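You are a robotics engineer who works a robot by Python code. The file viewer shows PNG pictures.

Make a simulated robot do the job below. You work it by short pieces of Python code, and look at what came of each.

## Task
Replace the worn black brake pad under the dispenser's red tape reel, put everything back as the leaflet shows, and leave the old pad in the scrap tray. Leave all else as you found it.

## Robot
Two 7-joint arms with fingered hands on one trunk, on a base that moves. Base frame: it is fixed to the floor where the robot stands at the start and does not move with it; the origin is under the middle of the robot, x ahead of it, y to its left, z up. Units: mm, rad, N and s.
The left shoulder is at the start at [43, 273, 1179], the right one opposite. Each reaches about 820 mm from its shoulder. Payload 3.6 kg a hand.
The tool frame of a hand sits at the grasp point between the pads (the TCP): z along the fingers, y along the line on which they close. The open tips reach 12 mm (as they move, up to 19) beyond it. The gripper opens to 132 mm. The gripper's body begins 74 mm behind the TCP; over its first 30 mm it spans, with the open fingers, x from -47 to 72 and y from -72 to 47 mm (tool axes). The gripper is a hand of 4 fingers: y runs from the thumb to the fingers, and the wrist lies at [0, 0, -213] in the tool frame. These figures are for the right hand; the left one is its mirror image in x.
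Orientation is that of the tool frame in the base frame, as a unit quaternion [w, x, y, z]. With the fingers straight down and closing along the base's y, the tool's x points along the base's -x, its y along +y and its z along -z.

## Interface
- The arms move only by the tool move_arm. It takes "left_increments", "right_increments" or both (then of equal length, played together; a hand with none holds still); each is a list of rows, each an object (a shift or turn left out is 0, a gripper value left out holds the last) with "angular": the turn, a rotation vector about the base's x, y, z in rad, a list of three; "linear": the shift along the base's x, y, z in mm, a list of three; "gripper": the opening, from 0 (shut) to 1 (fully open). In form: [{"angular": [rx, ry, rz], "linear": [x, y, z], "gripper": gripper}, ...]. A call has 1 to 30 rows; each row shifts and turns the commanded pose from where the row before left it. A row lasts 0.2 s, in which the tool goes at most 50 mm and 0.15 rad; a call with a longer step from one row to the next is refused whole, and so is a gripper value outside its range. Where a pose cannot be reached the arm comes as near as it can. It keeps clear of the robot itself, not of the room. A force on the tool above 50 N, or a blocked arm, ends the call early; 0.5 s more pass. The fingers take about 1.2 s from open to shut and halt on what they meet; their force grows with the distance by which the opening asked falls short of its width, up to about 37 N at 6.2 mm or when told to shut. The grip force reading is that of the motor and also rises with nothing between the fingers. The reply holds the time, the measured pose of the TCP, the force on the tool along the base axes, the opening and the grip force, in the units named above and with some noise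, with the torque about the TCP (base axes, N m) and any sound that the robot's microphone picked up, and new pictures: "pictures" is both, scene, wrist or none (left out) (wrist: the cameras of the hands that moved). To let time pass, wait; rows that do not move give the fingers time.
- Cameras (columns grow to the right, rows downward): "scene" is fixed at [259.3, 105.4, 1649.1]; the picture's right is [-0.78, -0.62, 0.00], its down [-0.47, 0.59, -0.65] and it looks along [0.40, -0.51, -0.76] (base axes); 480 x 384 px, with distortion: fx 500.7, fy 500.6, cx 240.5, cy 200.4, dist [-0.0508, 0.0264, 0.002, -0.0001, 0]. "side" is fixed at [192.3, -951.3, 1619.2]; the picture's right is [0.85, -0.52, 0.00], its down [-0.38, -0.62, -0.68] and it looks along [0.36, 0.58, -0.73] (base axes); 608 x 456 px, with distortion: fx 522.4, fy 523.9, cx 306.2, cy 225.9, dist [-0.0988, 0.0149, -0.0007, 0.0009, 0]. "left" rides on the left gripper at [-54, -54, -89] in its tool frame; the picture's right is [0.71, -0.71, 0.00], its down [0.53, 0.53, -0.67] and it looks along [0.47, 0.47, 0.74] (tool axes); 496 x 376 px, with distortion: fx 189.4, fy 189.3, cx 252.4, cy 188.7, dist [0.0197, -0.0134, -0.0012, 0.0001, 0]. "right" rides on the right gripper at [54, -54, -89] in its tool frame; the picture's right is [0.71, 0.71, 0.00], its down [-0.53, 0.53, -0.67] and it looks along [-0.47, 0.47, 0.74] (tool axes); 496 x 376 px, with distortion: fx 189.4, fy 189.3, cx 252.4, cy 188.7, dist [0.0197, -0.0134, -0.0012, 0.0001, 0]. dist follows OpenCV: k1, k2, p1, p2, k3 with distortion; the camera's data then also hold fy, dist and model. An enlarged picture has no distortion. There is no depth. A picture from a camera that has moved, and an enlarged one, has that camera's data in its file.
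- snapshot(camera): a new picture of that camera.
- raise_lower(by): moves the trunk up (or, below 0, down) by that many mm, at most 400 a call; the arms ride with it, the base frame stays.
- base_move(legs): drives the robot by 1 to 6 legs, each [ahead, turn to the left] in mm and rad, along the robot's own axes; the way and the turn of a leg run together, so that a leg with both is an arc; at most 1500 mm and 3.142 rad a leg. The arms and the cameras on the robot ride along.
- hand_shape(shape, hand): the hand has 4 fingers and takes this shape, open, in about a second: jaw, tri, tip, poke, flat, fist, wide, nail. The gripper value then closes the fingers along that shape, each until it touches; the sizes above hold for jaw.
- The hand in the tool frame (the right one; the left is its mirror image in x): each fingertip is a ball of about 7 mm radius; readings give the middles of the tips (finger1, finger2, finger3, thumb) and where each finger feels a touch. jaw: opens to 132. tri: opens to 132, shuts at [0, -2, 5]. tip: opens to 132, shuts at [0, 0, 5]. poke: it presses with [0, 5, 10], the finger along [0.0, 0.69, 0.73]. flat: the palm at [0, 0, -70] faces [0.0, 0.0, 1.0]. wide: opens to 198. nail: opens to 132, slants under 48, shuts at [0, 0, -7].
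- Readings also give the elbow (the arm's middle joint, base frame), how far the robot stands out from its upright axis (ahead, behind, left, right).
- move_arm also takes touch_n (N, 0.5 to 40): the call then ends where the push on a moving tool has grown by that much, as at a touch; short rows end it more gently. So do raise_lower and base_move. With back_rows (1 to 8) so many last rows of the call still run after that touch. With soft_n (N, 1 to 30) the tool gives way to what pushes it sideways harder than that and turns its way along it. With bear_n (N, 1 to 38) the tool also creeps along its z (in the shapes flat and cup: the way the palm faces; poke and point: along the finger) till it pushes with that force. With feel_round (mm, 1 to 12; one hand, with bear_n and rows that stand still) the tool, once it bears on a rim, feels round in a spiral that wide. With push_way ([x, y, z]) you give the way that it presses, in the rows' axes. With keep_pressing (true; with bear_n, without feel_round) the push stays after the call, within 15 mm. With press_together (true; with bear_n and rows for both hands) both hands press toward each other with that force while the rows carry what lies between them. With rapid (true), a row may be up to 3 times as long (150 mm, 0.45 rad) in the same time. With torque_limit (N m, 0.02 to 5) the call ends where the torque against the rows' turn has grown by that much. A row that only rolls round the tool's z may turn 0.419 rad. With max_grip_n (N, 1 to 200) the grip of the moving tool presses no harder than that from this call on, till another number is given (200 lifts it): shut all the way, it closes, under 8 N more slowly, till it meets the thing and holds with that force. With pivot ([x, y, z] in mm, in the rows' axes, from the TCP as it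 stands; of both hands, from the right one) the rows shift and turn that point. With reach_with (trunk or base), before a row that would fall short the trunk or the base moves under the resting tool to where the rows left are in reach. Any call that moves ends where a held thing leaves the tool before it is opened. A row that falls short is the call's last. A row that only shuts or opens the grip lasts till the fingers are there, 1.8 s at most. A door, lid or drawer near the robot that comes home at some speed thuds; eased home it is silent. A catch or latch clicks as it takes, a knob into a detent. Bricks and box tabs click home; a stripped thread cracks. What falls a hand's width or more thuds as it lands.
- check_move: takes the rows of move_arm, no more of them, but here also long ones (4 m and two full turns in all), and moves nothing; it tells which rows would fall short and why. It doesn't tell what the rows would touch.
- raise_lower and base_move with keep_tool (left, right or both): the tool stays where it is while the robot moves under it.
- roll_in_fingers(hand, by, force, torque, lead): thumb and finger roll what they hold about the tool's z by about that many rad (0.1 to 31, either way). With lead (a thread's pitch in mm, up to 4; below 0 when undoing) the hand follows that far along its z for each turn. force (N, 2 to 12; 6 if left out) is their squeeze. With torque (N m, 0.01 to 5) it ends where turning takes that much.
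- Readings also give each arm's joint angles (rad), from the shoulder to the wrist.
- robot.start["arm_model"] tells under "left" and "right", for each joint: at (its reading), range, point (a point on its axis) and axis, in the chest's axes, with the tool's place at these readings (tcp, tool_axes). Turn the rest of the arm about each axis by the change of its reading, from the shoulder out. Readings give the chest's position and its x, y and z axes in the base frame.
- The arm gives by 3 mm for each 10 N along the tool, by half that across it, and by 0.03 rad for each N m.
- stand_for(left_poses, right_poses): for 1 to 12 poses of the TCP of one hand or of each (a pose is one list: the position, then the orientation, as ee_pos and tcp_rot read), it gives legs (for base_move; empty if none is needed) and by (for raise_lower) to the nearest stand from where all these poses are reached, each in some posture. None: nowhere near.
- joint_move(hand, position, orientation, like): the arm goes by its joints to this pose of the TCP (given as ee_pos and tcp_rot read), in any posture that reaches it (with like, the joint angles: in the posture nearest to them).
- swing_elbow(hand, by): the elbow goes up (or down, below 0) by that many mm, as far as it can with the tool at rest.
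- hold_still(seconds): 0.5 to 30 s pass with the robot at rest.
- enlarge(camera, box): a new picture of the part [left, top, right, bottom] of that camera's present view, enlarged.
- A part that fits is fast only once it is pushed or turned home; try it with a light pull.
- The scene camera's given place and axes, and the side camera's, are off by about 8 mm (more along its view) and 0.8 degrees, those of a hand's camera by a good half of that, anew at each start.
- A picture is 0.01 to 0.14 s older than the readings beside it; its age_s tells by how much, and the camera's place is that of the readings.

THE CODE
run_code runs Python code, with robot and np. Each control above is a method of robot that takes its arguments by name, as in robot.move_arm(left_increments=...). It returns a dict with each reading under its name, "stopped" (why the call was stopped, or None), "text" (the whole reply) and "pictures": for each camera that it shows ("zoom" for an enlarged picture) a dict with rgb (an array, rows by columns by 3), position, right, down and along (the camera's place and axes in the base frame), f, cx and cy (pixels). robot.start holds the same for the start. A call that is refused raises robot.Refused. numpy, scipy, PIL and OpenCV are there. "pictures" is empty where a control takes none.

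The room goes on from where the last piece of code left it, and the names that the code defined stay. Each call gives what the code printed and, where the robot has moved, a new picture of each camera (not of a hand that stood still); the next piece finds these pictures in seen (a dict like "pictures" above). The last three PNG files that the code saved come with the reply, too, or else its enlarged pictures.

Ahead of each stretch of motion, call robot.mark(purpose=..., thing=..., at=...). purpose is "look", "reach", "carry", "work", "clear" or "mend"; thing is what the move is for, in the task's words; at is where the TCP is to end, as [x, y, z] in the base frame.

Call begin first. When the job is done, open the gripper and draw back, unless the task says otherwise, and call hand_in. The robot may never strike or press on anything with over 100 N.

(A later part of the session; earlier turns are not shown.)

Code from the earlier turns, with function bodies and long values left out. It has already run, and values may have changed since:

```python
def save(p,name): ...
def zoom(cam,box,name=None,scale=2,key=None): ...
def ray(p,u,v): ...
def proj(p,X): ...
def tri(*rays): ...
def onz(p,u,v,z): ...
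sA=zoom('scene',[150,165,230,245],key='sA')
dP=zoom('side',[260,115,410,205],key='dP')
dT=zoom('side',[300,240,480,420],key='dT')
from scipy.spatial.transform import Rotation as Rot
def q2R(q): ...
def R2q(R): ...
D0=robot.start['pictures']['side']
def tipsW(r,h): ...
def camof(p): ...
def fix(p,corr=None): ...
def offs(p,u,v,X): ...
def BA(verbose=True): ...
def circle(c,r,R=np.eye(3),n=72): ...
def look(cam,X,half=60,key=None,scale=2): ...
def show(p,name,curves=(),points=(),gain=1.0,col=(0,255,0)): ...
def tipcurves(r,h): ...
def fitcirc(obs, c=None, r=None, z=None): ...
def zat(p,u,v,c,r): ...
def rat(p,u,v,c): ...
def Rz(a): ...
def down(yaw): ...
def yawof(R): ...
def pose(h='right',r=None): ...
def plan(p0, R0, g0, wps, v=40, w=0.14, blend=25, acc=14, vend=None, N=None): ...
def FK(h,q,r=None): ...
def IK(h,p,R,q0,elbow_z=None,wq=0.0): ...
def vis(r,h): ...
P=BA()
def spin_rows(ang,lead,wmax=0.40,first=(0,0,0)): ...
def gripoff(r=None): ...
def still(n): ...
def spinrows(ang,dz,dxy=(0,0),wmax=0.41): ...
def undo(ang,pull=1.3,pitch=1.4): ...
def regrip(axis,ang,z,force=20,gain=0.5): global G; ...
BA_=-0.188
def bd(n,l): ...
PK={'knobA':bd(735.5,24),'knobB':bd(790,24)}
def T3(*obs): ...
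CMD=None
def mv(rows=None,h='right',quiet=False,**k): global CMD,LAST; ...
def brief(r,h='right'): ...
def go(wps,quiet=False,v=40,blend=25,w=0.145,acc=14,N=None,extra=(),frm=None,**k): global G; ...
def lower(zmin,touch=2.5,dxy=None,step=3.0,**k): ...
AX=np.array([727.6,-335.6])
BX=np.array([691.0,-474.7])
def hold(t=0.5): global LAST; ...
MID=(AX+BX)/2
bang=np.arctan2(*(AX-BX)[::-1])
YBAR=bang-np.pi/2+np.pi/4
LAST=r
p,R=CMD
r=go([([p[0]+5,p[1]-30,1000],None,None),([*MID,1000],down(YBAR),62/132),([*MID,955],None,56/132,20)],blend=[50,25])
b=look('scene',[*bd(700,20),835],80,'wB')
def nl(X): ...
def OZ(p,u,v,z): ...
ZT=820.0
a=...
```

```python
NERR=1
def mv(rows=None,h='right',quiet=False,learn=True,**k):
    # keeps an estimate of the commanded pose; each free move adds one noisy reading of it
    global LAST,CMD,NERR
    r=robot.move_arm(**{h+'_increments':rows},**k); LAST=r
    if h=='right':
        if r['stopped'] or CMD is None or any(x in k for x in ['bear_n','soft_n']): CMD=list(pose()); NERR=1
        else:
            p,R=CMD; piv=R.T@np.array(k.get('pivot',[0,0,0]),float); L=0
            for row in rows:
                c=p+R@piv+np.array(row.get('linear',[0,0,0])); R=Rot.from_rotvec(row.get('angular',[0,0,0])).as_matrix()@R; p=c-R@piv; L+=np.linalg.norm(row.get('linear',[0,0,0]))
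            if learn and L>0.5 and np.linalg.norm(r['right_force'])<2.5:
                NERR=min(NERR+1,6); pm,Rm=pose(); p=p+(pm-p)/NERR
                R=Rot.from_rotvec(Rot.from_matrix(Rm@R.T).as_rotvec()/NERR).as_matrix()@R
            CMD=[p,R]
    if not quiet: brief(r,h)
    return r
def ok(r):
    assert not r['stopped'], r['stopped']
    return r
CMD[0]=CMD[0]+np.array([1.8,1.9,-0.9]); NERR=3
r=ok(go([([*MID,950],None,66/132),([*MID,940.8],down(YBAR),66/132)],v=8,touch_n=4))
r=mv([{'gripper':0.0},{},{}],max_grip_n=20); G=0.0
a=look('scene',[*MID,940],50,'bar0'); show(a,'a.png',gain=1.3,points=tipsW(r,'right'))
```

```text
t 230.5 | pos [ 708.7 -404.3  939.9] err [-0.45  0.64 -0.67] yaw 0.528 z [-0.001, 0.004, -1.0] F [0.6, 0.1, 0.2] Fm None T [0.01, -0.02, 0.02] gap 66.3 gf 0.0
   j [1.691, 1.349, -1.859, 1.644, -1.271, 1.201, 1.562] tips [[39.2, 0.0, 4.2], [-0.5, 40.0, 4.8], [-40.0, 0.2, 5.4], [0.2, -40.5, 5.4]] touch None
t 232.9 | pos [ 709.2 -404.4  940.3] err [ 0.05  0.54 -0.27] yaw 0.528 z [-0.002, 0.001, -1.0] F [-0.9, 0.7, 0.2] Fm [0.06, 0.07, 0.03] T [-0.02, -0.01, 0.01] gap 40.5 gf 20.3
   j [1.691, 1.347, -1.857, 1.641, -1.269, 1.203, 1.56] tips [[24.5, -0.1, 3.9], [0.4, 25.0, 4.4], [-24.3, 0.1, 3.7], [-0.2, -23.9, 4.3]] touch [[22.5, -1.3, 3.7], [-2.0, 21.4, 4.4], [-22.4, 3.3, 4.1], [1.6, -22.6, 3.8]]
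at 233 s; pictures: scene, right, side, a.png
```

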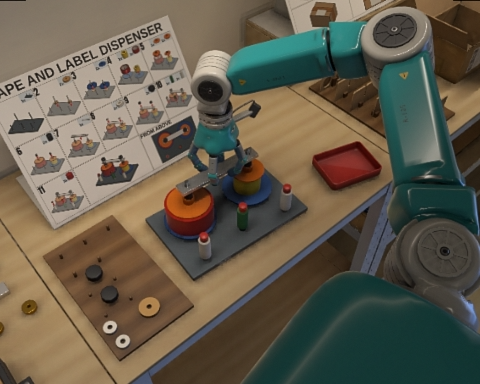

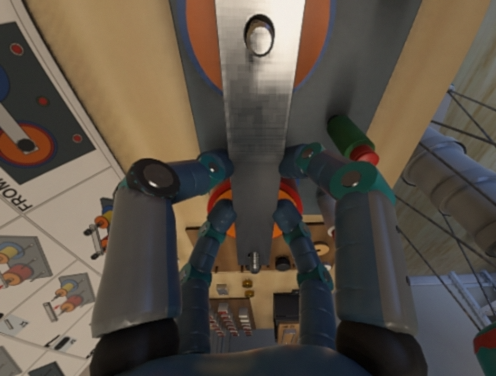

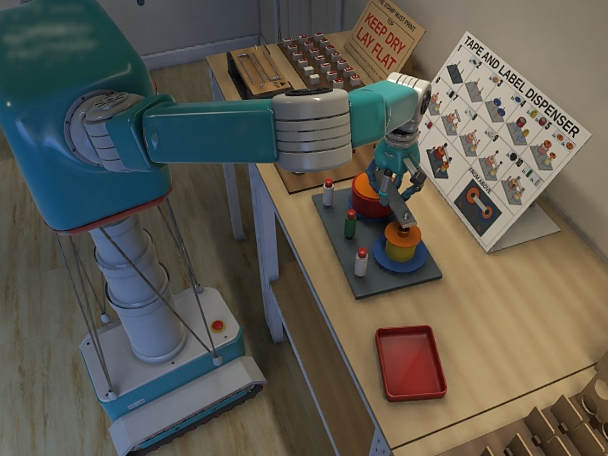

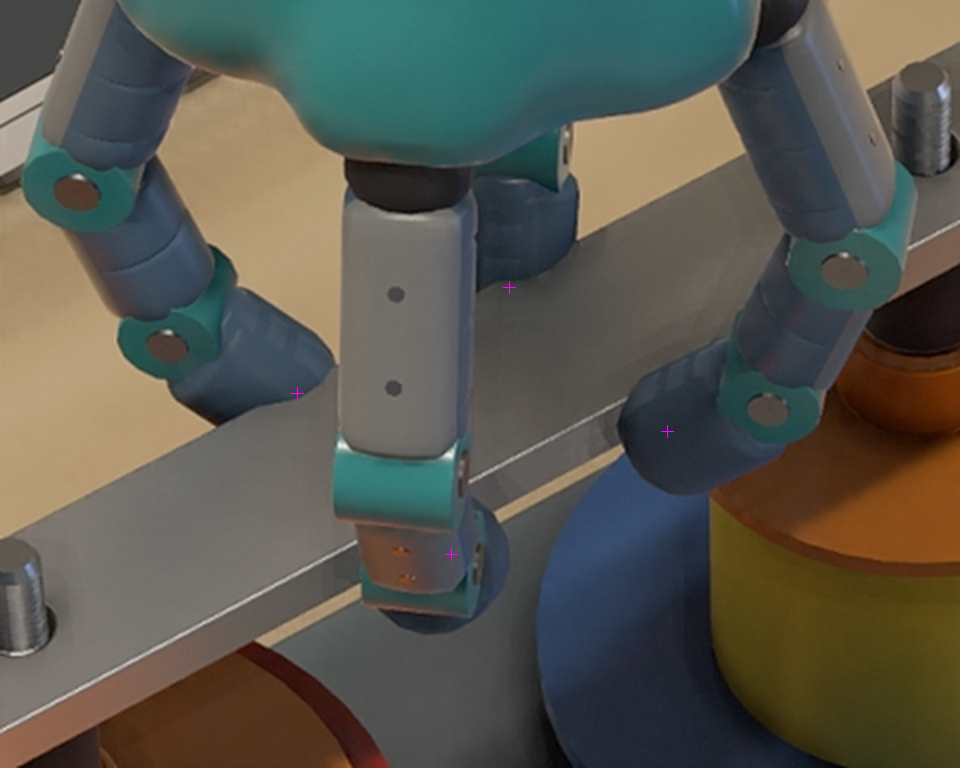

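```python
PK['bar_grip']=pose()
tb=bd(692,150)
robot.mark(purpose='carry',thing='steel bar, to the bench beside the parts board',at=[*map(float,tb),830])
r=mv([{'linear':[0,0,d]} for d in [2,4,5,5,5,5,5,4]]+still(2),touch_n=10)
a=look('scene',[*MID,965],90,'bar1'); show(a,'a.png',gain=1.3)
b=look('side',[*MID,965],75,'bar1d'); show(b,'b.png',gain=1.3)
```

```text
t 235.2 | pos [ 709.3 -407.1  976.5] err [ 0.12 -1.73  0.74] yaw 0.528 z [-0.001, 0.002, -1.0] F [-0.6, -0.3, -1.4] Fm [0.03, 0.34, -1.17] T [-0.02, 0.01, -0.05] gap 40.2 gf 20.0
   j [1.747, 1.379, -1.827, 1.637, -1.241, 1.286, 1.546] tips [[24.5, -0.1, 3.9], [0.4, 25.0, 4.4], [-24.3, 0.1, 3.7], [-0.2, -23.9, 4.3]] touch [[23.8, -2.6, 4.0], [-1.6, 22.0, 3.6], [-21.8, 2.1, 3.6], [2.1, -21.9, 3.7]]
at 235 s; pictures: scene, right, side, a.png, b.png
```

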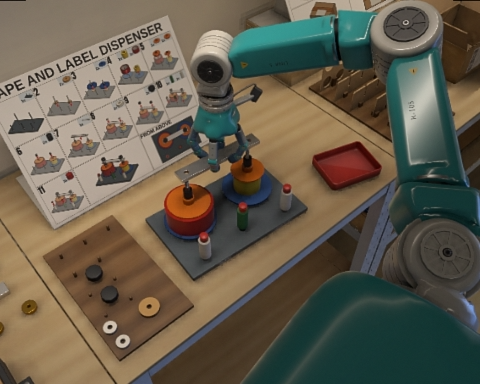

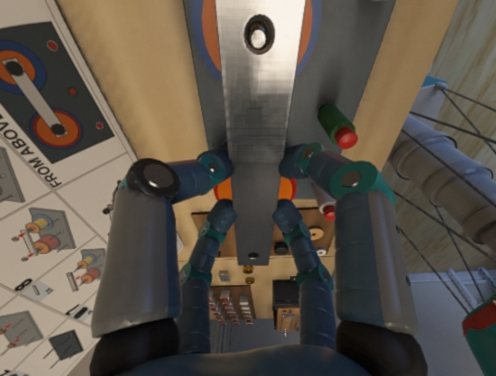

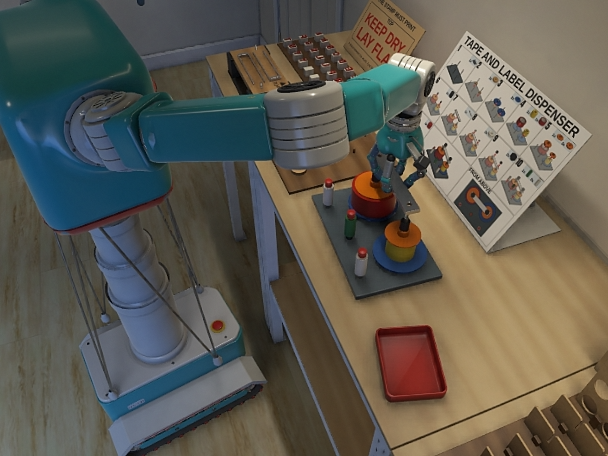

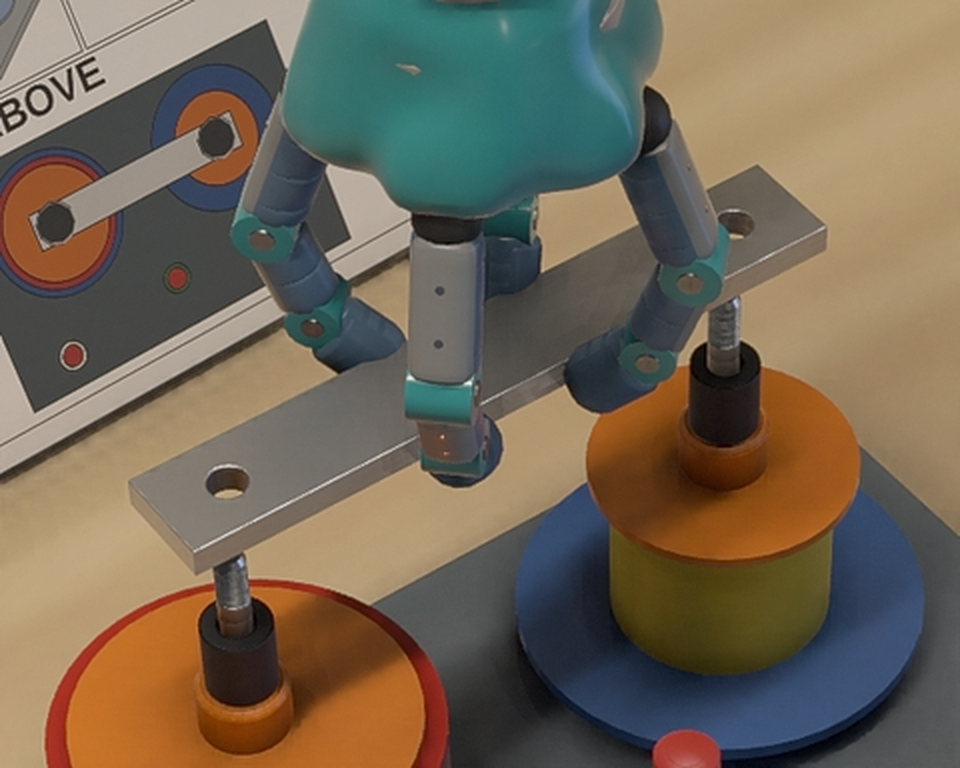

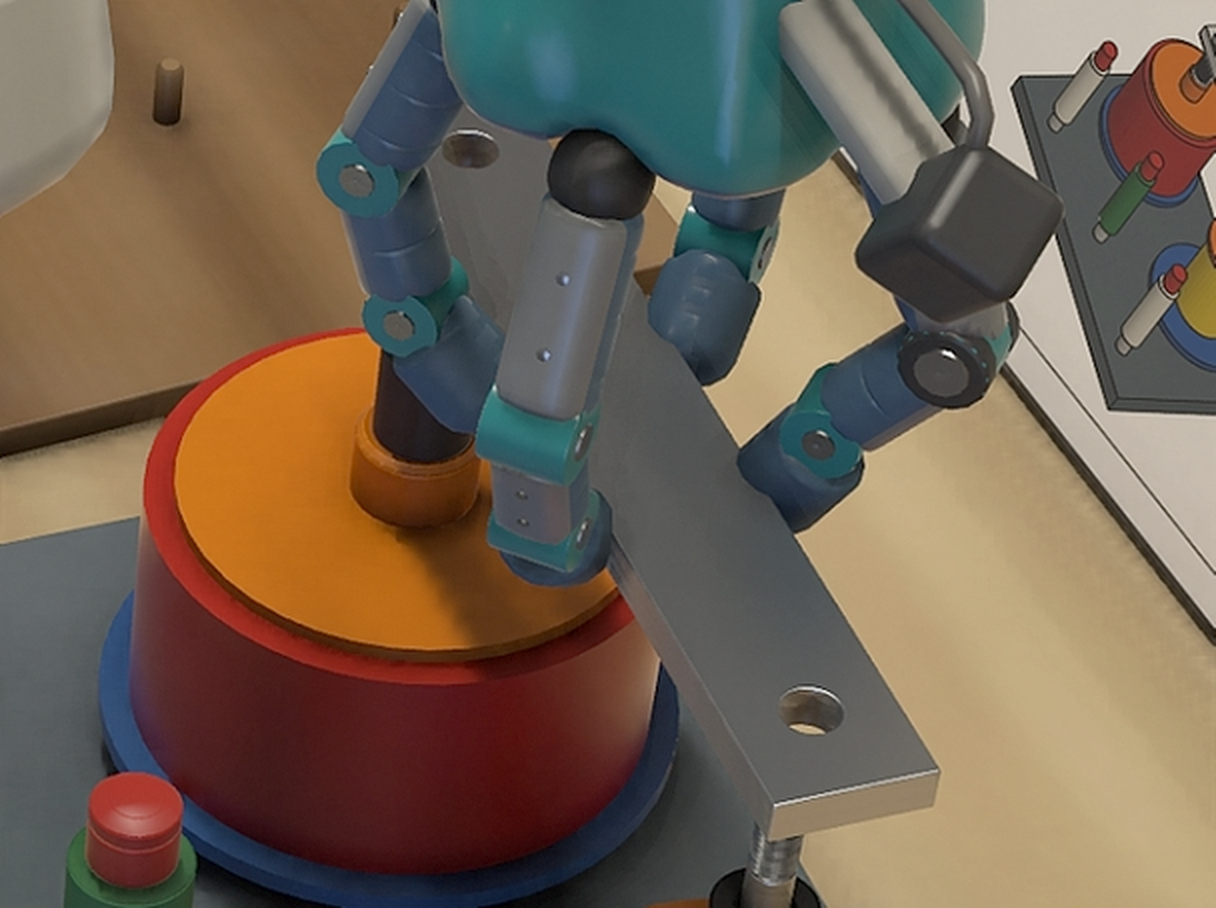

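```python
p,R=CMD; YBP=YBAR+(2.954-bang); print(YBP)
r=ok(go([([p[0],p[1],1000],None),([tb[0],tb[1]-30,995],down(YBP)),([*tb,850],None)],blend=[12,70],v=40))
r=lower(824,touch=2.5)
c_=[*tb,828]
b=look('scene',c_,90,'barP'); show(b,'b.png',gain=1.3)
w=zoom('right',[150,100,360,260],'c.png')
```

```text
2.168601836602552
t 239.3 | pos [708.8  15.4 851.5] err [ 0.8  -2.19  1.25] yaw 2.165 z [0.002, -0.001, -1.0] F [-0.1, 0.2, -0.7] Fm None T [0.01, 0.03, 0.02] gap 40.1 gf 20.4
   j [1.642, 0.255, -1.67, 1.182, -1.388, 1.21, 0.618] tips [[24.5, -0.1, 3.9], [0.4, 25.0, 4.4], [-24.3, 0.1, 3.7], [-0.2, -23.9, 4.3]] touch [[23.4, -2.3, 3.9], [-1.7, 22.1, 4.4], [-21.7, 2.1, 4.0], [2.0, -22.3, 4.2]]
t 241.5 | pos [709.9  16.2 831.1] err [0. 0. 0.] yaw 2.165 z [0.002, -0.001, -1.0] F [-0.5, 1.5, 0.2] Fm None T [-0.01, 0.0, 0.03] gap 40.2 gf 20.3
   j [1.609, 0.232, -1.688, 1.154, -1.407, 1.185, 0.613] tips [[24.5, -0.1, 3.9], [-0.1, 23.6, 3.6], [-24.3, 0.1, 3.7], [-0.2, -23.9, 4.3]] touch [[22.1, -2.3, 4.1], [-2.3, 21.6, 3.8], [-22.2, 2.0, 4.0], [1.5, -22.2, 4.2]]
   STOP stopped in row 9 (right hand): the force on the tool changed by as much as was asked; the commanded pose now lies on the row's line, as far along as the tool got
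at 242 s; pictures: scene, right, side, b.png, c.png
```

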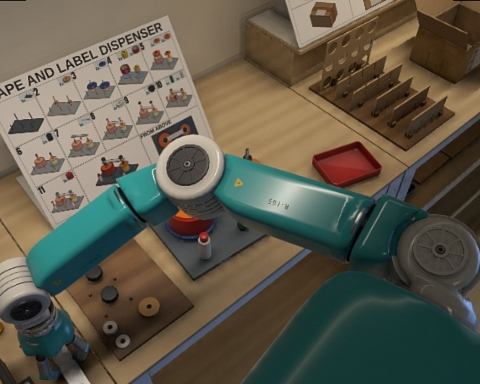

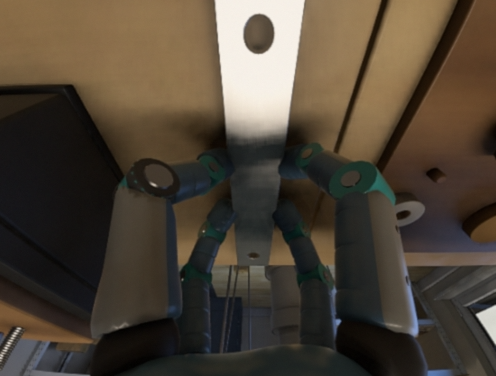

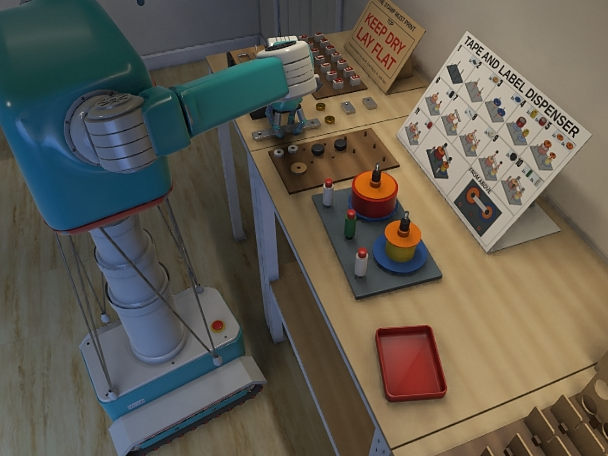

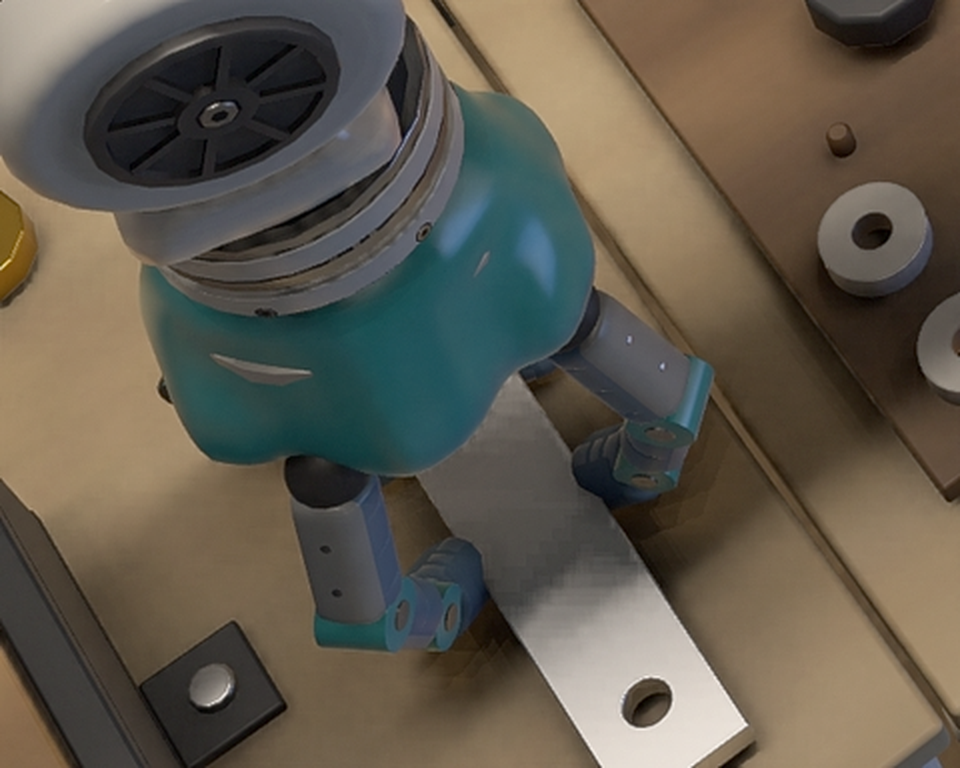

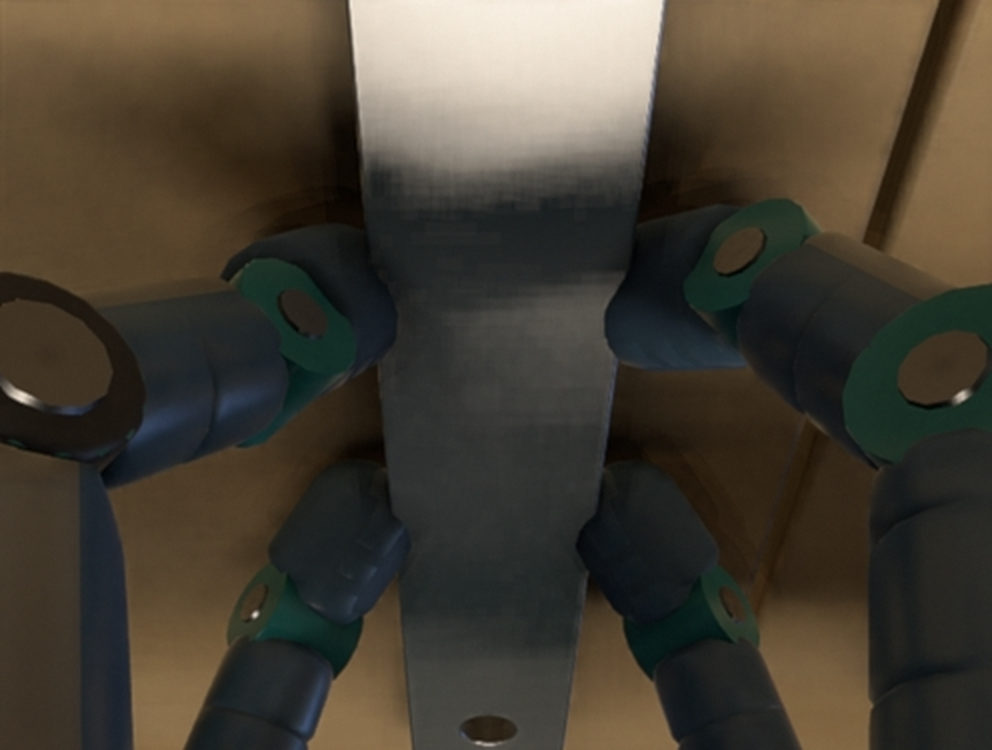

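```python
def go_ok(wps,**k):
    r=go(wps,**k)
    if r['stopped'] and 'held thing left' in r['stopped'] and np.linalg.norm(r['right_force'])<5: r=go(wps,**k)
    return ok(r)
p,R=pose(); PK['bar_tcp']=(p.copy(),R.copy())
robot.mark(purpose='clear',thing='steel bar on the bench',at=[float(p[0]),float(p[1]),880])
r=mv([{'gripper':62/132},{}],quiet=True); G=62/132
YS=1.313
robot.mark(purpose='reach',thing='black spacer over the red tape reel',at=[*map(float,AX),927])
r=go_ok([([p[0],p[1],875],None),([p[0]+3,p[1]-50,990],None,None),([*AX,995],down(YS),38/132),([*AX,927.3],None,None,16)],blend=[10,60,25])
a=look('scene',[*AX,925],45); show(a,'a.png',gain=1.3,points=tipsW(r,'right'))
b=look('scene',[*tb,828],90,'barP'); show(b,'b.png',gain=1.3)
```

```text
t 247.2 | pos [ 726.6 -335.4  925.5] err [-0.5  0.1 -0.9] yaw 1.315 z [0.001, -0.002, -1.0] F [-0.5, -0.1, -0.6] Fm None T [-0.01, 0.0, 0.02] gap 38.1 gf 0.0
   j [1.623, 1.194, -1.73, 1.635, -1.337, 1.23, 0.955] tips [[26.4, 0.7, 4.5], [0.0, 24.7, 4.7], [-26.0, -0.1, 4.6], [0.7, -26.4, 5.5]] touch None
at 247 s; pictures: scene, right, side, a.png, b.png
```

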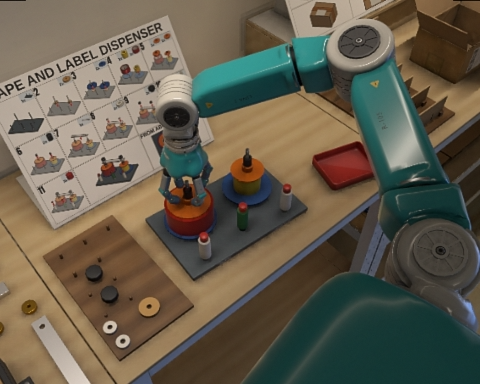

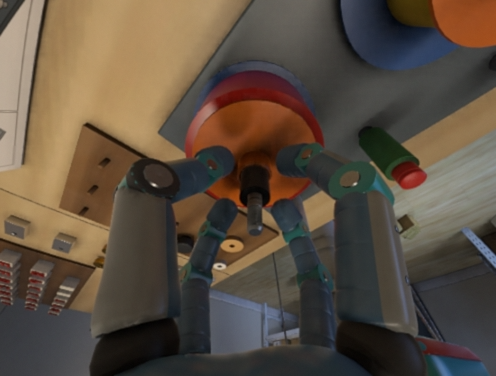

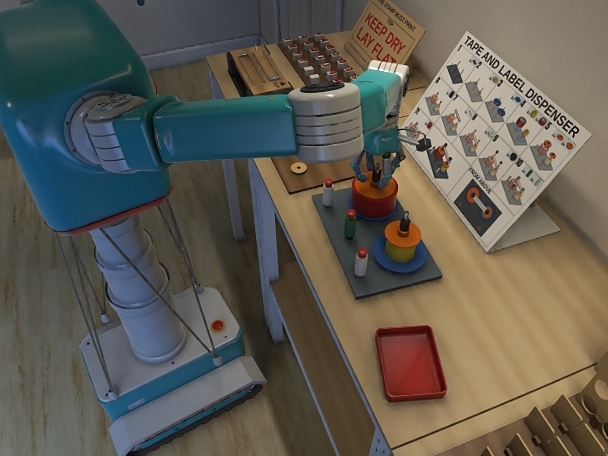

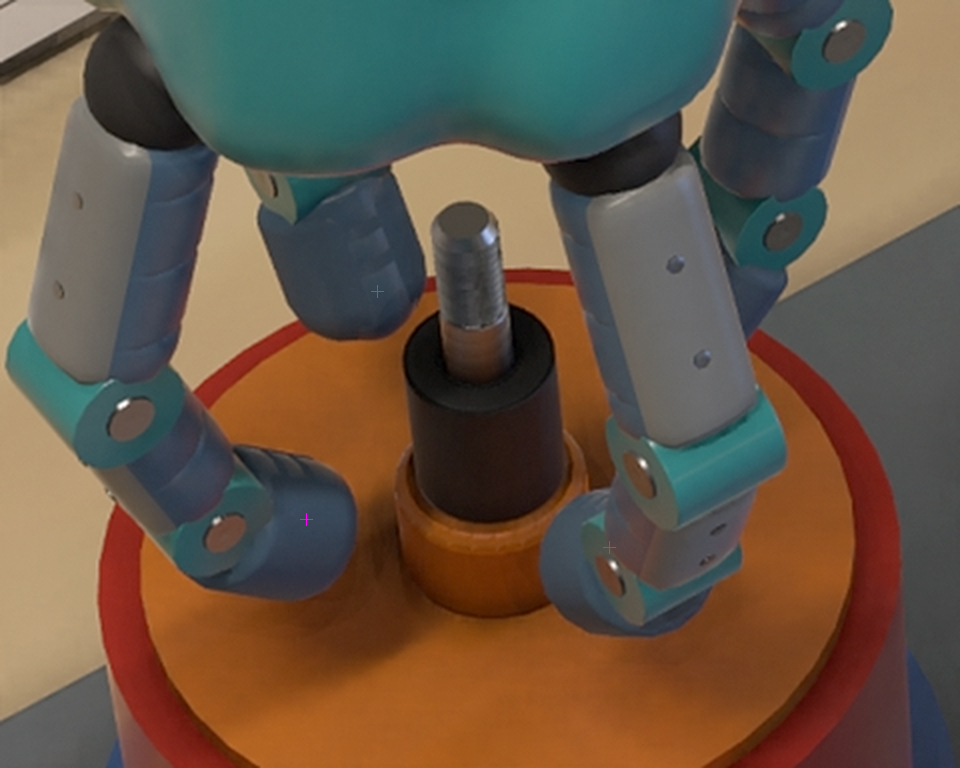

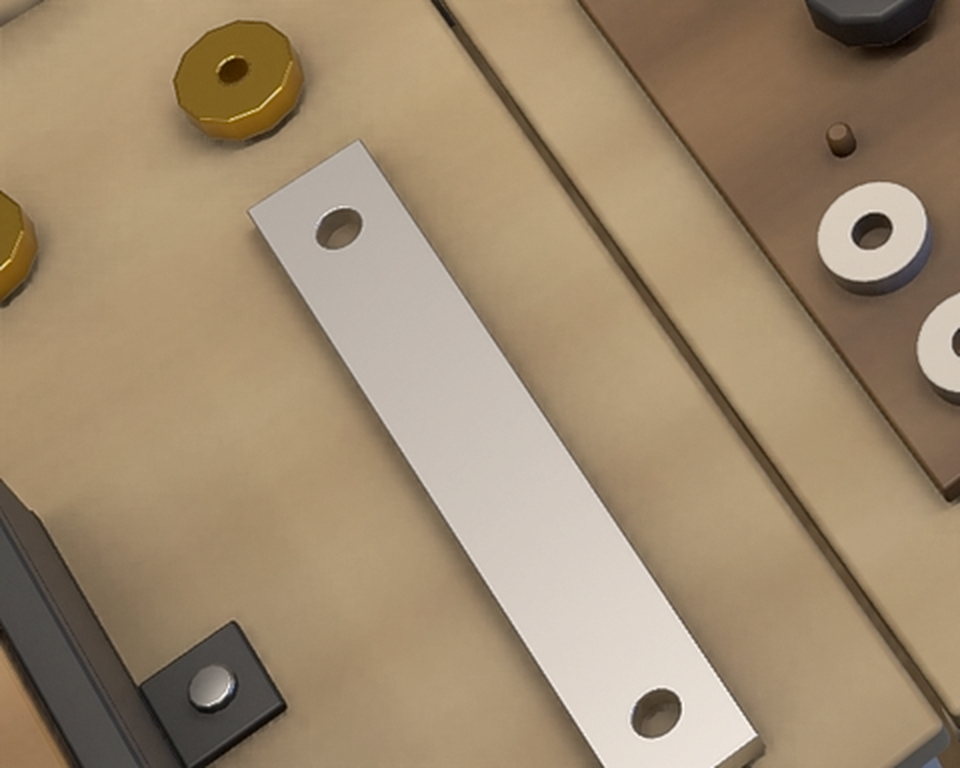

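```python
r=mv([{'gripper':0.0},{},{}],max_grip_n=10); G=0.0
ts=bd(712,-58)
robot.mark(purpose='carry',thing='black spacer, to the parts board',at=[*map(float,ts),843])
r=ok(mv([{'linear':[0,0,d]} for d in [3,5,5,5,5,5,5,5,5,5,5]],touch_n=8))
a=look('scene',[*AX,950],45); show(a,'a.png',gain=1.3,points=tipsW(r,'right'))
```

```text
t 249.1 | pos [ 726.5 -335.5  925.8] err [-0.6  0.  -0.6] yaw 1.315 z [0.004, -0.002, -1.0] F [0.1, 0.8, 0.4] Fm [0.21, -0.1, 0.13] T [-0.01, 0.01, 0.05] gap 14.6 gf 9.8
   j [1.623, 1.194, -1.73, 1.635, -1.337, 1.23, 0.955] tips [[13.7, -0.4, 5.9], [0.0, 12.3, 4.9], [-11.7, 0.0, 5.6], [0.3, -12.8, 5.0]] touch [[10.0, 0.0, 5.2], [-0.5, 7.5, 4.8], [-7.6, -0.4, 4.9], [0.4, -9.1, 5.5]]
t 251.8 | pos [ 726.3 -335.3  980.6] err [-0.53  0.13  0.8 ] yaw 1.317 z [0.001, -0.002, -1.0] F [0.5, 0.2, -0.9] Fm None T [-0.02, 0.03, 0.02] gap 13.8 gf 10.5
   j [1.703, 1.23, -1.684, 1.632, -1.281, 1.342, 0.935] tips [[13.7, -0.4, 5.9], [0.7, 13.0, 5.3], [-11.7, 0.0, 5.6], [0.3, -12.8, 5.0]] touch [[10.4, 1.0, 4.7], [-0.9, 9.4, 5.1], [-7.3, -1.9, 5.0], [1.4, -8.5, 5.4]]
at 252 s; pictures: scene, right, side, a.png
```

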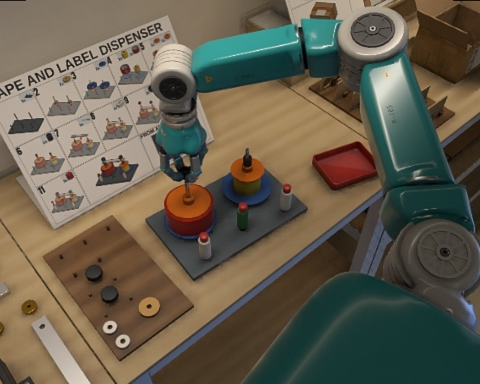

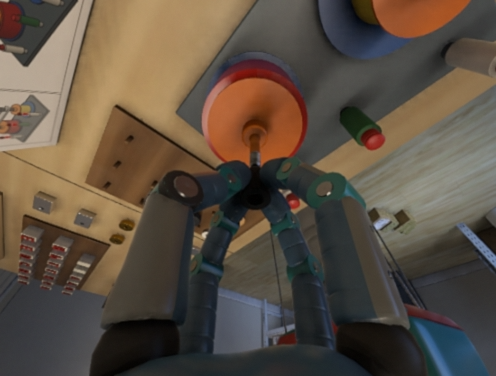

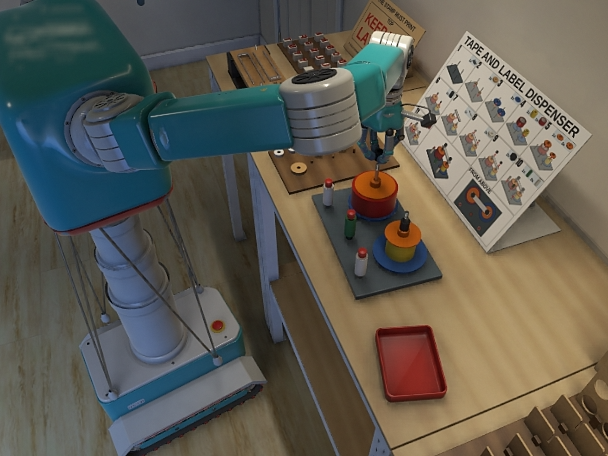

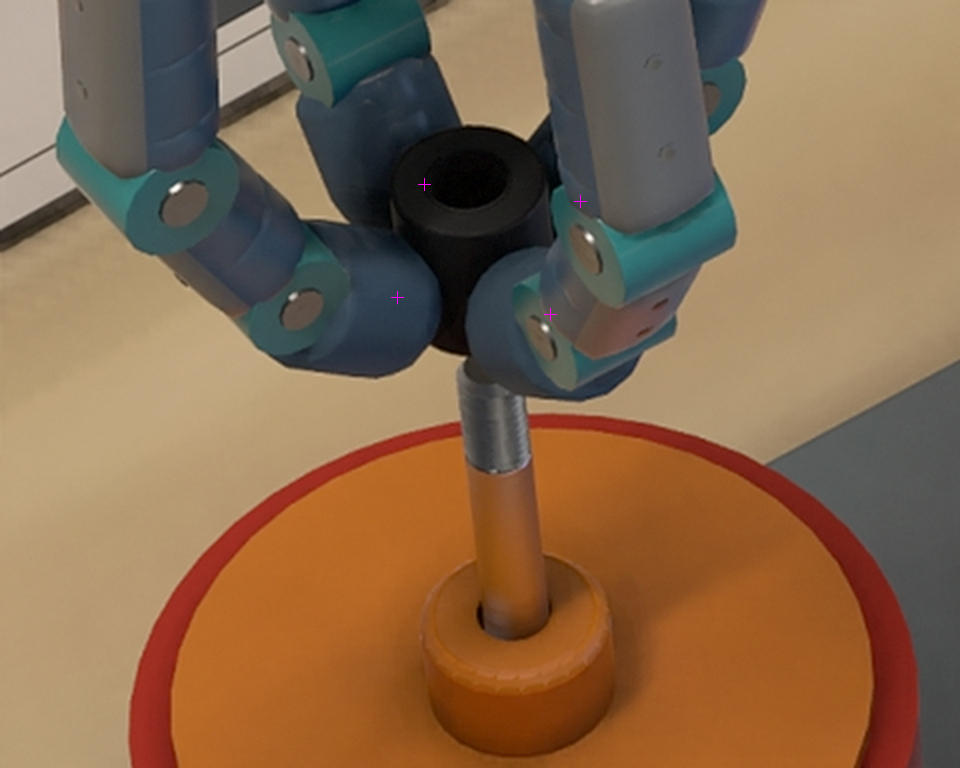

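```python
p,R=CMD
r=ok(go([([p[0],p[1],992],None),([ts[0]+3,ts[1]-10,985],down(1.383)),([*ts,858],None)],blend=[6,55],v=36))
r=lower(838,touch=2.0)
p,R=pose(); PK['spacer_at']=p+R@gripoff(); print(PK['spacer_at'])
assert r['stopped'] and 840<p[2]<847
robot.mark(purpose='clear',thing='black spacer on the parts board',at=[float(p[0]),float(p[1]),880])
r=mv([{'gripper':32/132},{}],quiet=True); G=32/132
robot.mark(purpose='reach',thing='red tape reel with its orange cap',at=[*map(float,AX),891])
r=go_ok([([p[0],p[1],880],None),([p[0]+3,p[1]-15,990],None,70/132),([*AX,995],down(YS),118/132),([*AX,912],None,None,22)],blend=[10,50,25])
a=look('scene',[*AX,905],75); show(a,'a.png',gain=1.3,points=tipsW(r,'right'))
b=look('scene',[*ts,838],45,'spP'); show(b,'b.png',gain=1.3,points=[[*PK['spacer_at'][:2],848.6]])
```

```text
t 254.3 | pos [ 686.4 -188.7  858.4] err [-1.66  1.01  0.3 ] yaw 1.381 z [-0.001, 0.007, -1.0] F [0.2, 0.1, -0.1] Fm None T [0.0, -0.01, -0.02] gap 13.1 gf 10.0
   j [1.597, 0.874, -1.766, 1.752, -1.484, 1.096, 1.342] tips [[12.6, 0.3, 5.1], [0.7, 13.0, 5.3], [-11.7, 0.0, 5.6], [0.3, -12.8, 5.0]] touch [[9.0, 0.4, 5.0], [-0.9, 8.9, 5.6], [-8.3, -1.6, 5.2], [0.8, -9.0, 4.8]]
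t 256.2 | pos [ 687.7 -190.5  842.7] err [0. 0. 0.] yaw 1.381 z [0.001, 0.006, -1.0] F [-0.2, 0.3, 1.8] Fm None T [0.01, 0.01, 0.03] gap 13.4 gf 10.3
   j [1.571, 0.859, -1.775, 1.733, -1.506, 1.077, 1.342] tips [[12.6, 0.3, 5.1], [0.7, 13.0, 5.3], [-11.7, 0.0, 5.6], [0.3, -12.8, 5.0]] touch [[8.9, 1.4, 4.8], [-1.4, 8.8, 4.6], [-7.7, -0.5, 5.2], [0.8, -8.6, 4.8]]
   STOP stopped in row 7 (right hand): the force on the tool changed by as much as was asked; the commanded pose now lies on the row's line, as far along as the tool got
[ 687.52 -190.92  842.7 ]
t 260.6 | pos [ 727.6 -334.5  911.9] err [ 0.    0.55 -0.05] yaw 1.318 z [0.002, 0.001, -1.0] F [-0.1, -0.2, 0.7] Fm None T [0.02, 0.0, 0.04] gap 118.1 gf 0.0
   j [1.585, 1.178, -1.714, 1.623, -1.358, 1.216, 0.953] tips [[65.7, 0.1, 5.3], [0.0, 65.1, 5.2], [-65.1, 0.1, 5.5], [0.9, -65.7, 6.0]] touch None
at 261 s; pictures: scene, right, side, a.png, b.png
```

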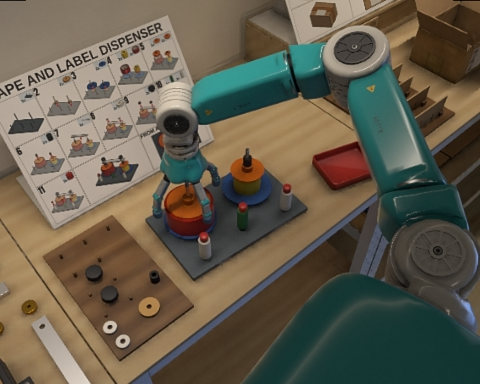

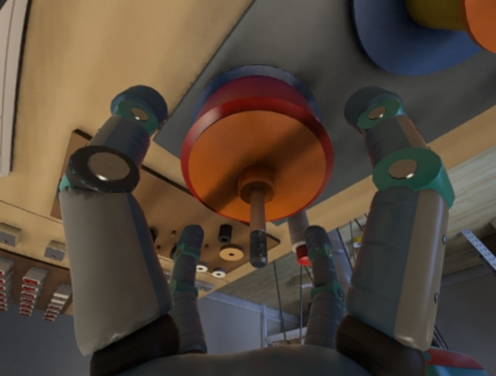

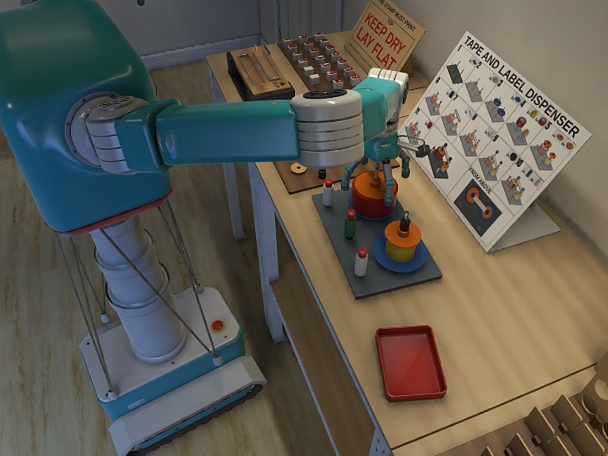

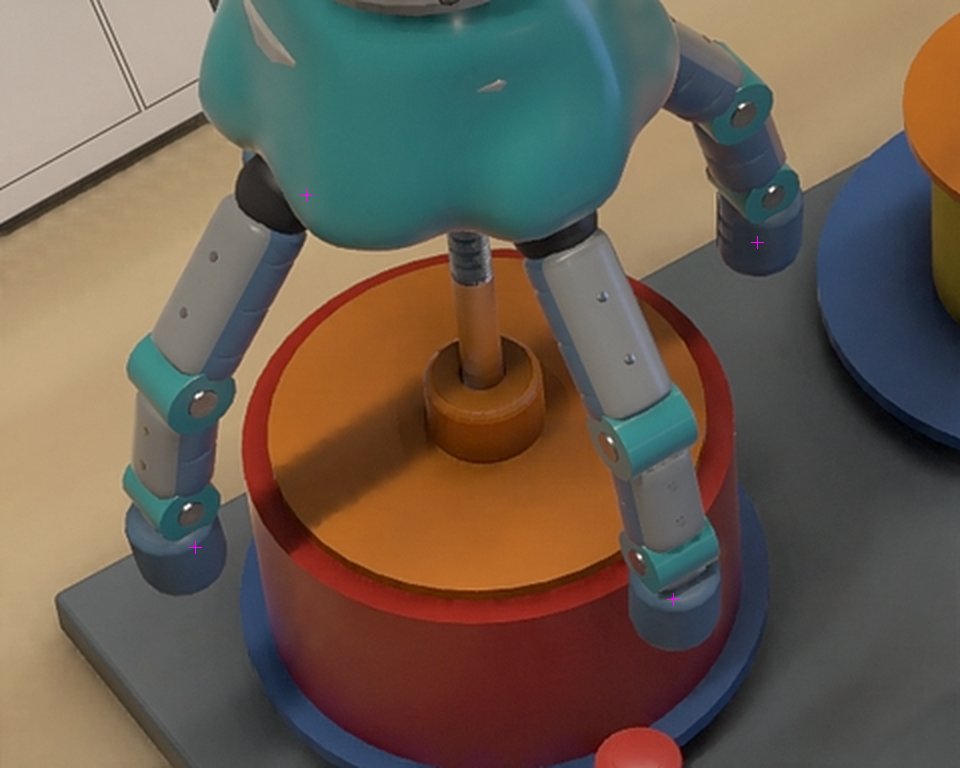

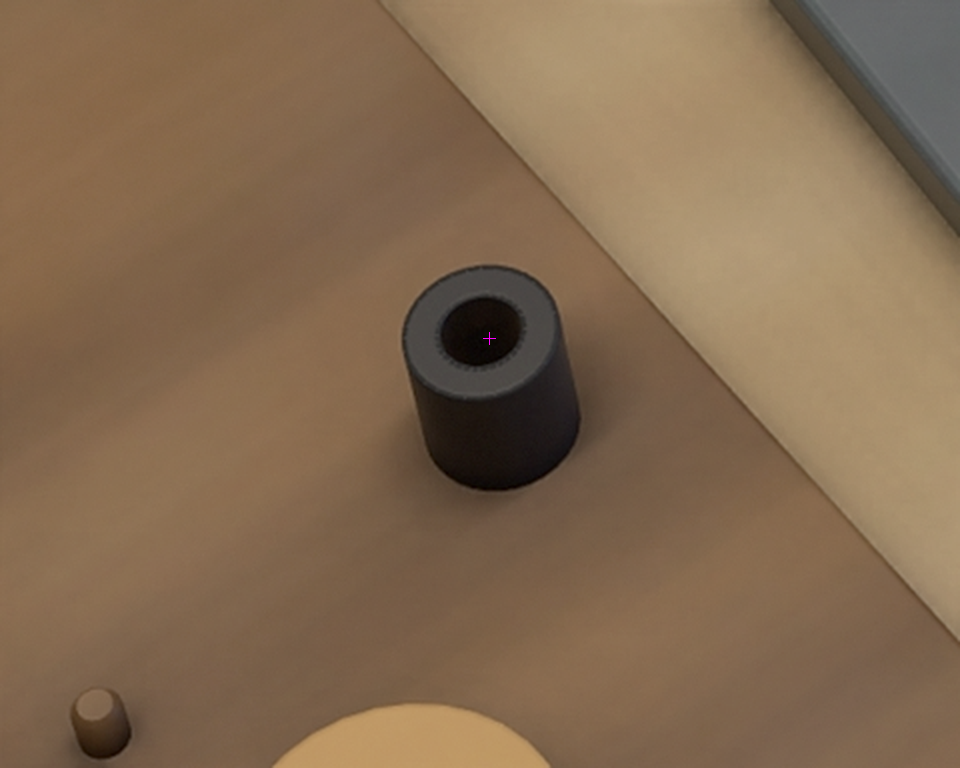

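```python
r=lower(891,touch=3,step=5)
assert not r['stopped']
r=mv([{'gripper':0.0},{},{}],max_grip_n=20); G=0.0
a=look('scene',[*AX,905],75); show(a,'a.png',gain=1.3,points=tipsW(r,'right'))
w=zoom('right',[130,90,380,376],'c.png')
```

```text
t 262.3 | pos [ 727.7 -334.   890.1] err [ 0.07  0.7  -0.63] yaw 1.318 z [0.002, 0.001, -1.0] F [0.4, 0.3, 0.1] Fm None T [0.02, 0.01, -0.03] gap 118.1 gf 0.0
   j [1.541, 1.15, -1.735, 1.604, -1.384, 1.162, 0.955] tips [[65.7, 0.1, 5.3], [0.0, 65.1, 5.2], [-65.1, 0.1, 5.5], [0.9, -65.7, 6.0]] touch None
t 264.5 | pos [ 727.7 -334.1  890. ] err [ 0.07  0.6  -0.73] yaw 1.318 z [0.002, 0.001, -1.0] F [0.7, 0.6, -0.5] Fm [0.17, 0.18, 0.12] T [-0.03, 0.0, 0.0] gap 89.5 gf 19.9
   j [1.541, 1.15, -1.735, 1.604, -1.384, 1.162, 0.955] tips [[52.7, 0.3, 6.5], [-0.5, 53.1, 4.9], [-51.8, -0.2, 4.7], [-0.4, -50.9, 4.7]] touch [[50.5, 1.2, 5.5], [1.0, 48.5, 4.6], [-47.4, 1.6, 4.8], [1.8, -47.5, 5.2]]
at 265 s; pictures: scene, right, side, a.png, c.png
```

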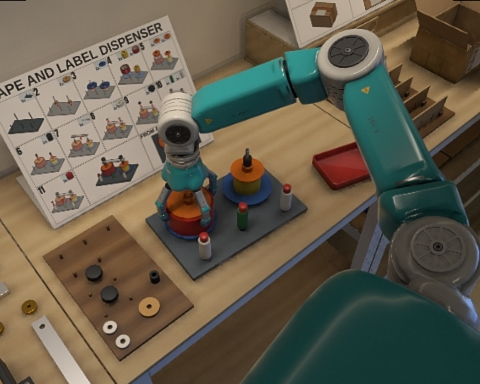

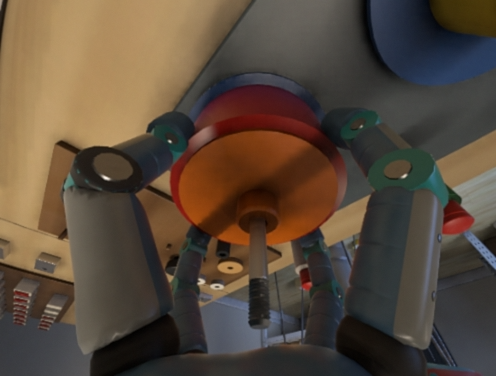

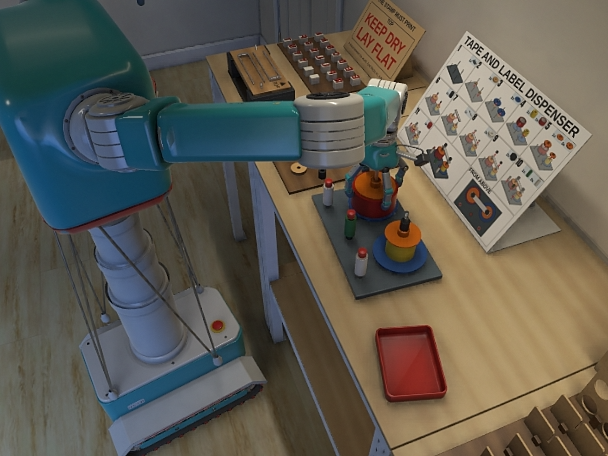

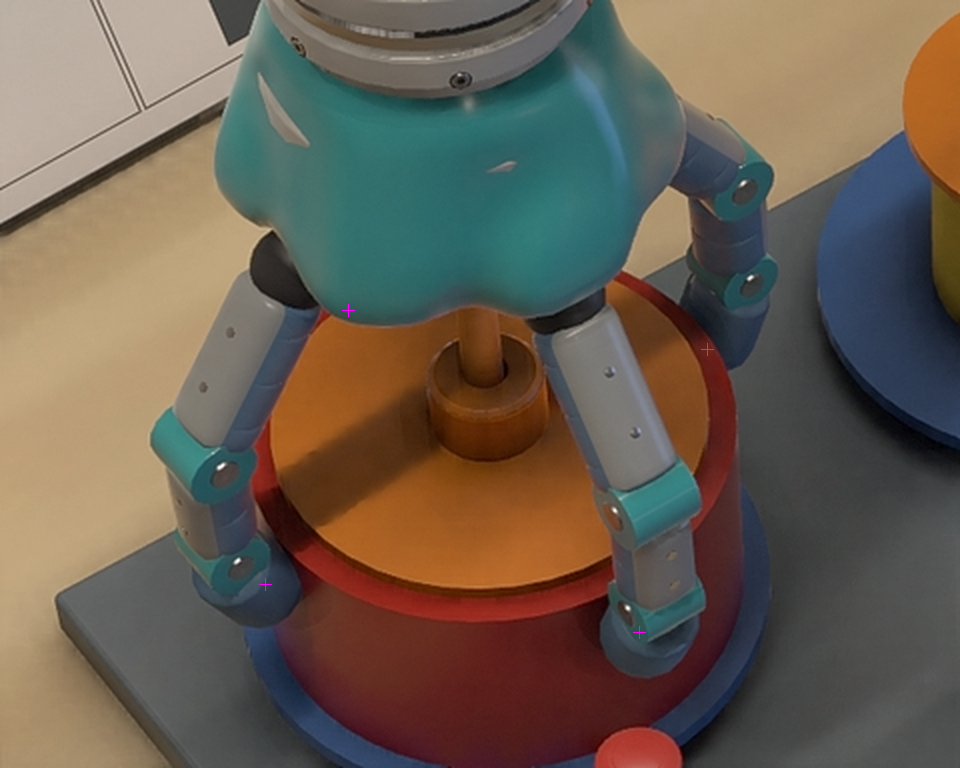

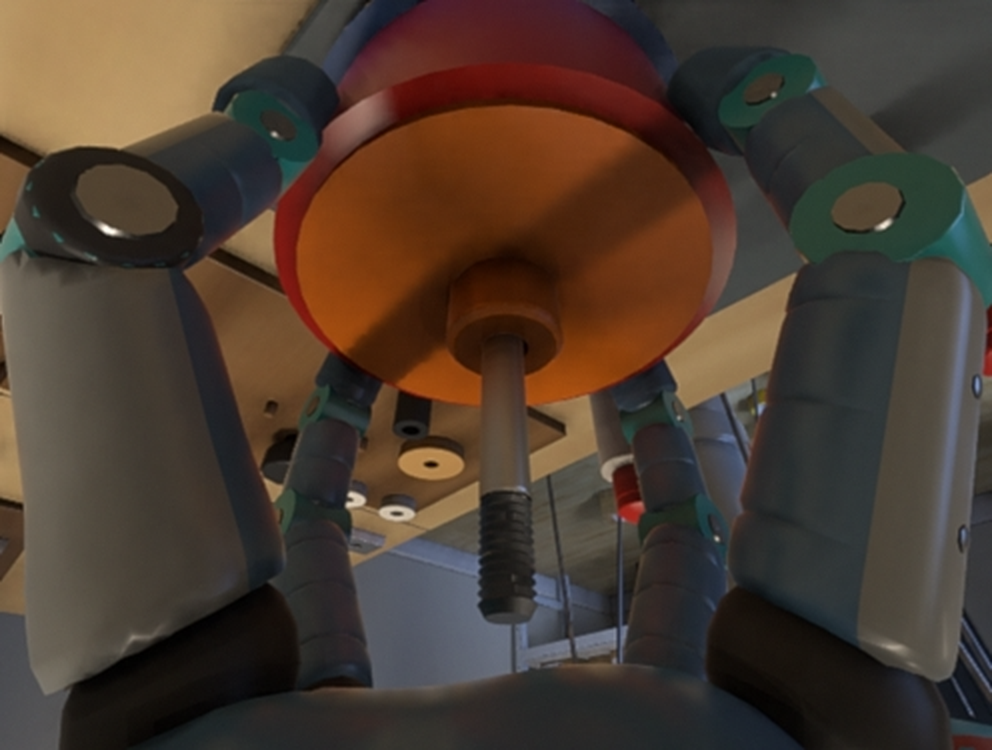

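```python
tr=bd(792,-60)
robot.mark(purpose='carry',thing='red tape reel with its orange cap, to the parts board',at=[*map(float,tr),872])
r=ok(mv([{'linear':[0,0,d]} for d in [3]+[5]*15],touch_n=10))
p,R=CMD
r=ok(go([([p[0],p[1],1018],None)],v=20))
a=look('scene',[*AX,900],90,'r1'); show(a,'a.png',gain=1.3)
b=look('side',[*AX,900],90,'r1d'); show(b,'b.png',gain=1.3)
```

```text
t 268.2 | pos [ 726.4 -334.9  968. ] err [-0.93 -0.15 -0.55] yaw 1.318 z [0.002, 0.001, -1.0] F [-0.2, -0.5, -2.1] Fm None T [0.03, 0.01, -0.02] gap 89.4 gf 20.1
   j [1.66, 1.218, -1.672, 1.628, -1.304, 1.323, 0.935] tips [[53.4, 0.2, 5.0], [-0.5, 53.1, 4.9], [-51.8, -0.2, 4.7], [-0.4, -50.9, 4.7]] touch [[51.3, 0.9, 4.7], [1.4, 50.0, 4.9], [-46.5, 1.1, 5.1], [1.2, -46.9, 4.3]]
t 269.5 | pos [ 726.6 -336.  1018.5] err [-0.58 -1.    0.4 ] yaw 1.317 z [0.002, 0.001, -1.0] F [0.0, 0.6, -2.0] Fm None T [-0.01, 0.01, -0.01] gap 89.4 gf 20.0
   j [1.731, 1.241, -1.63, 1.606, -1.255, 1.429, 0.918] tips [[53.4, 0.2, 5.0], [-0.5, 53.1, 4.9], [-51.8, -0.2, 4.7], [-0.4, -50.9, 4.7]] touch [[49.3, 1.4, 5.7], [1.1, 48.9, 5.2], [-47.2, 0.8, 5.1], [0.9, -46.9, 4.6]]
at 270 s; pictures: scene, right, side, a.png, b.png
```

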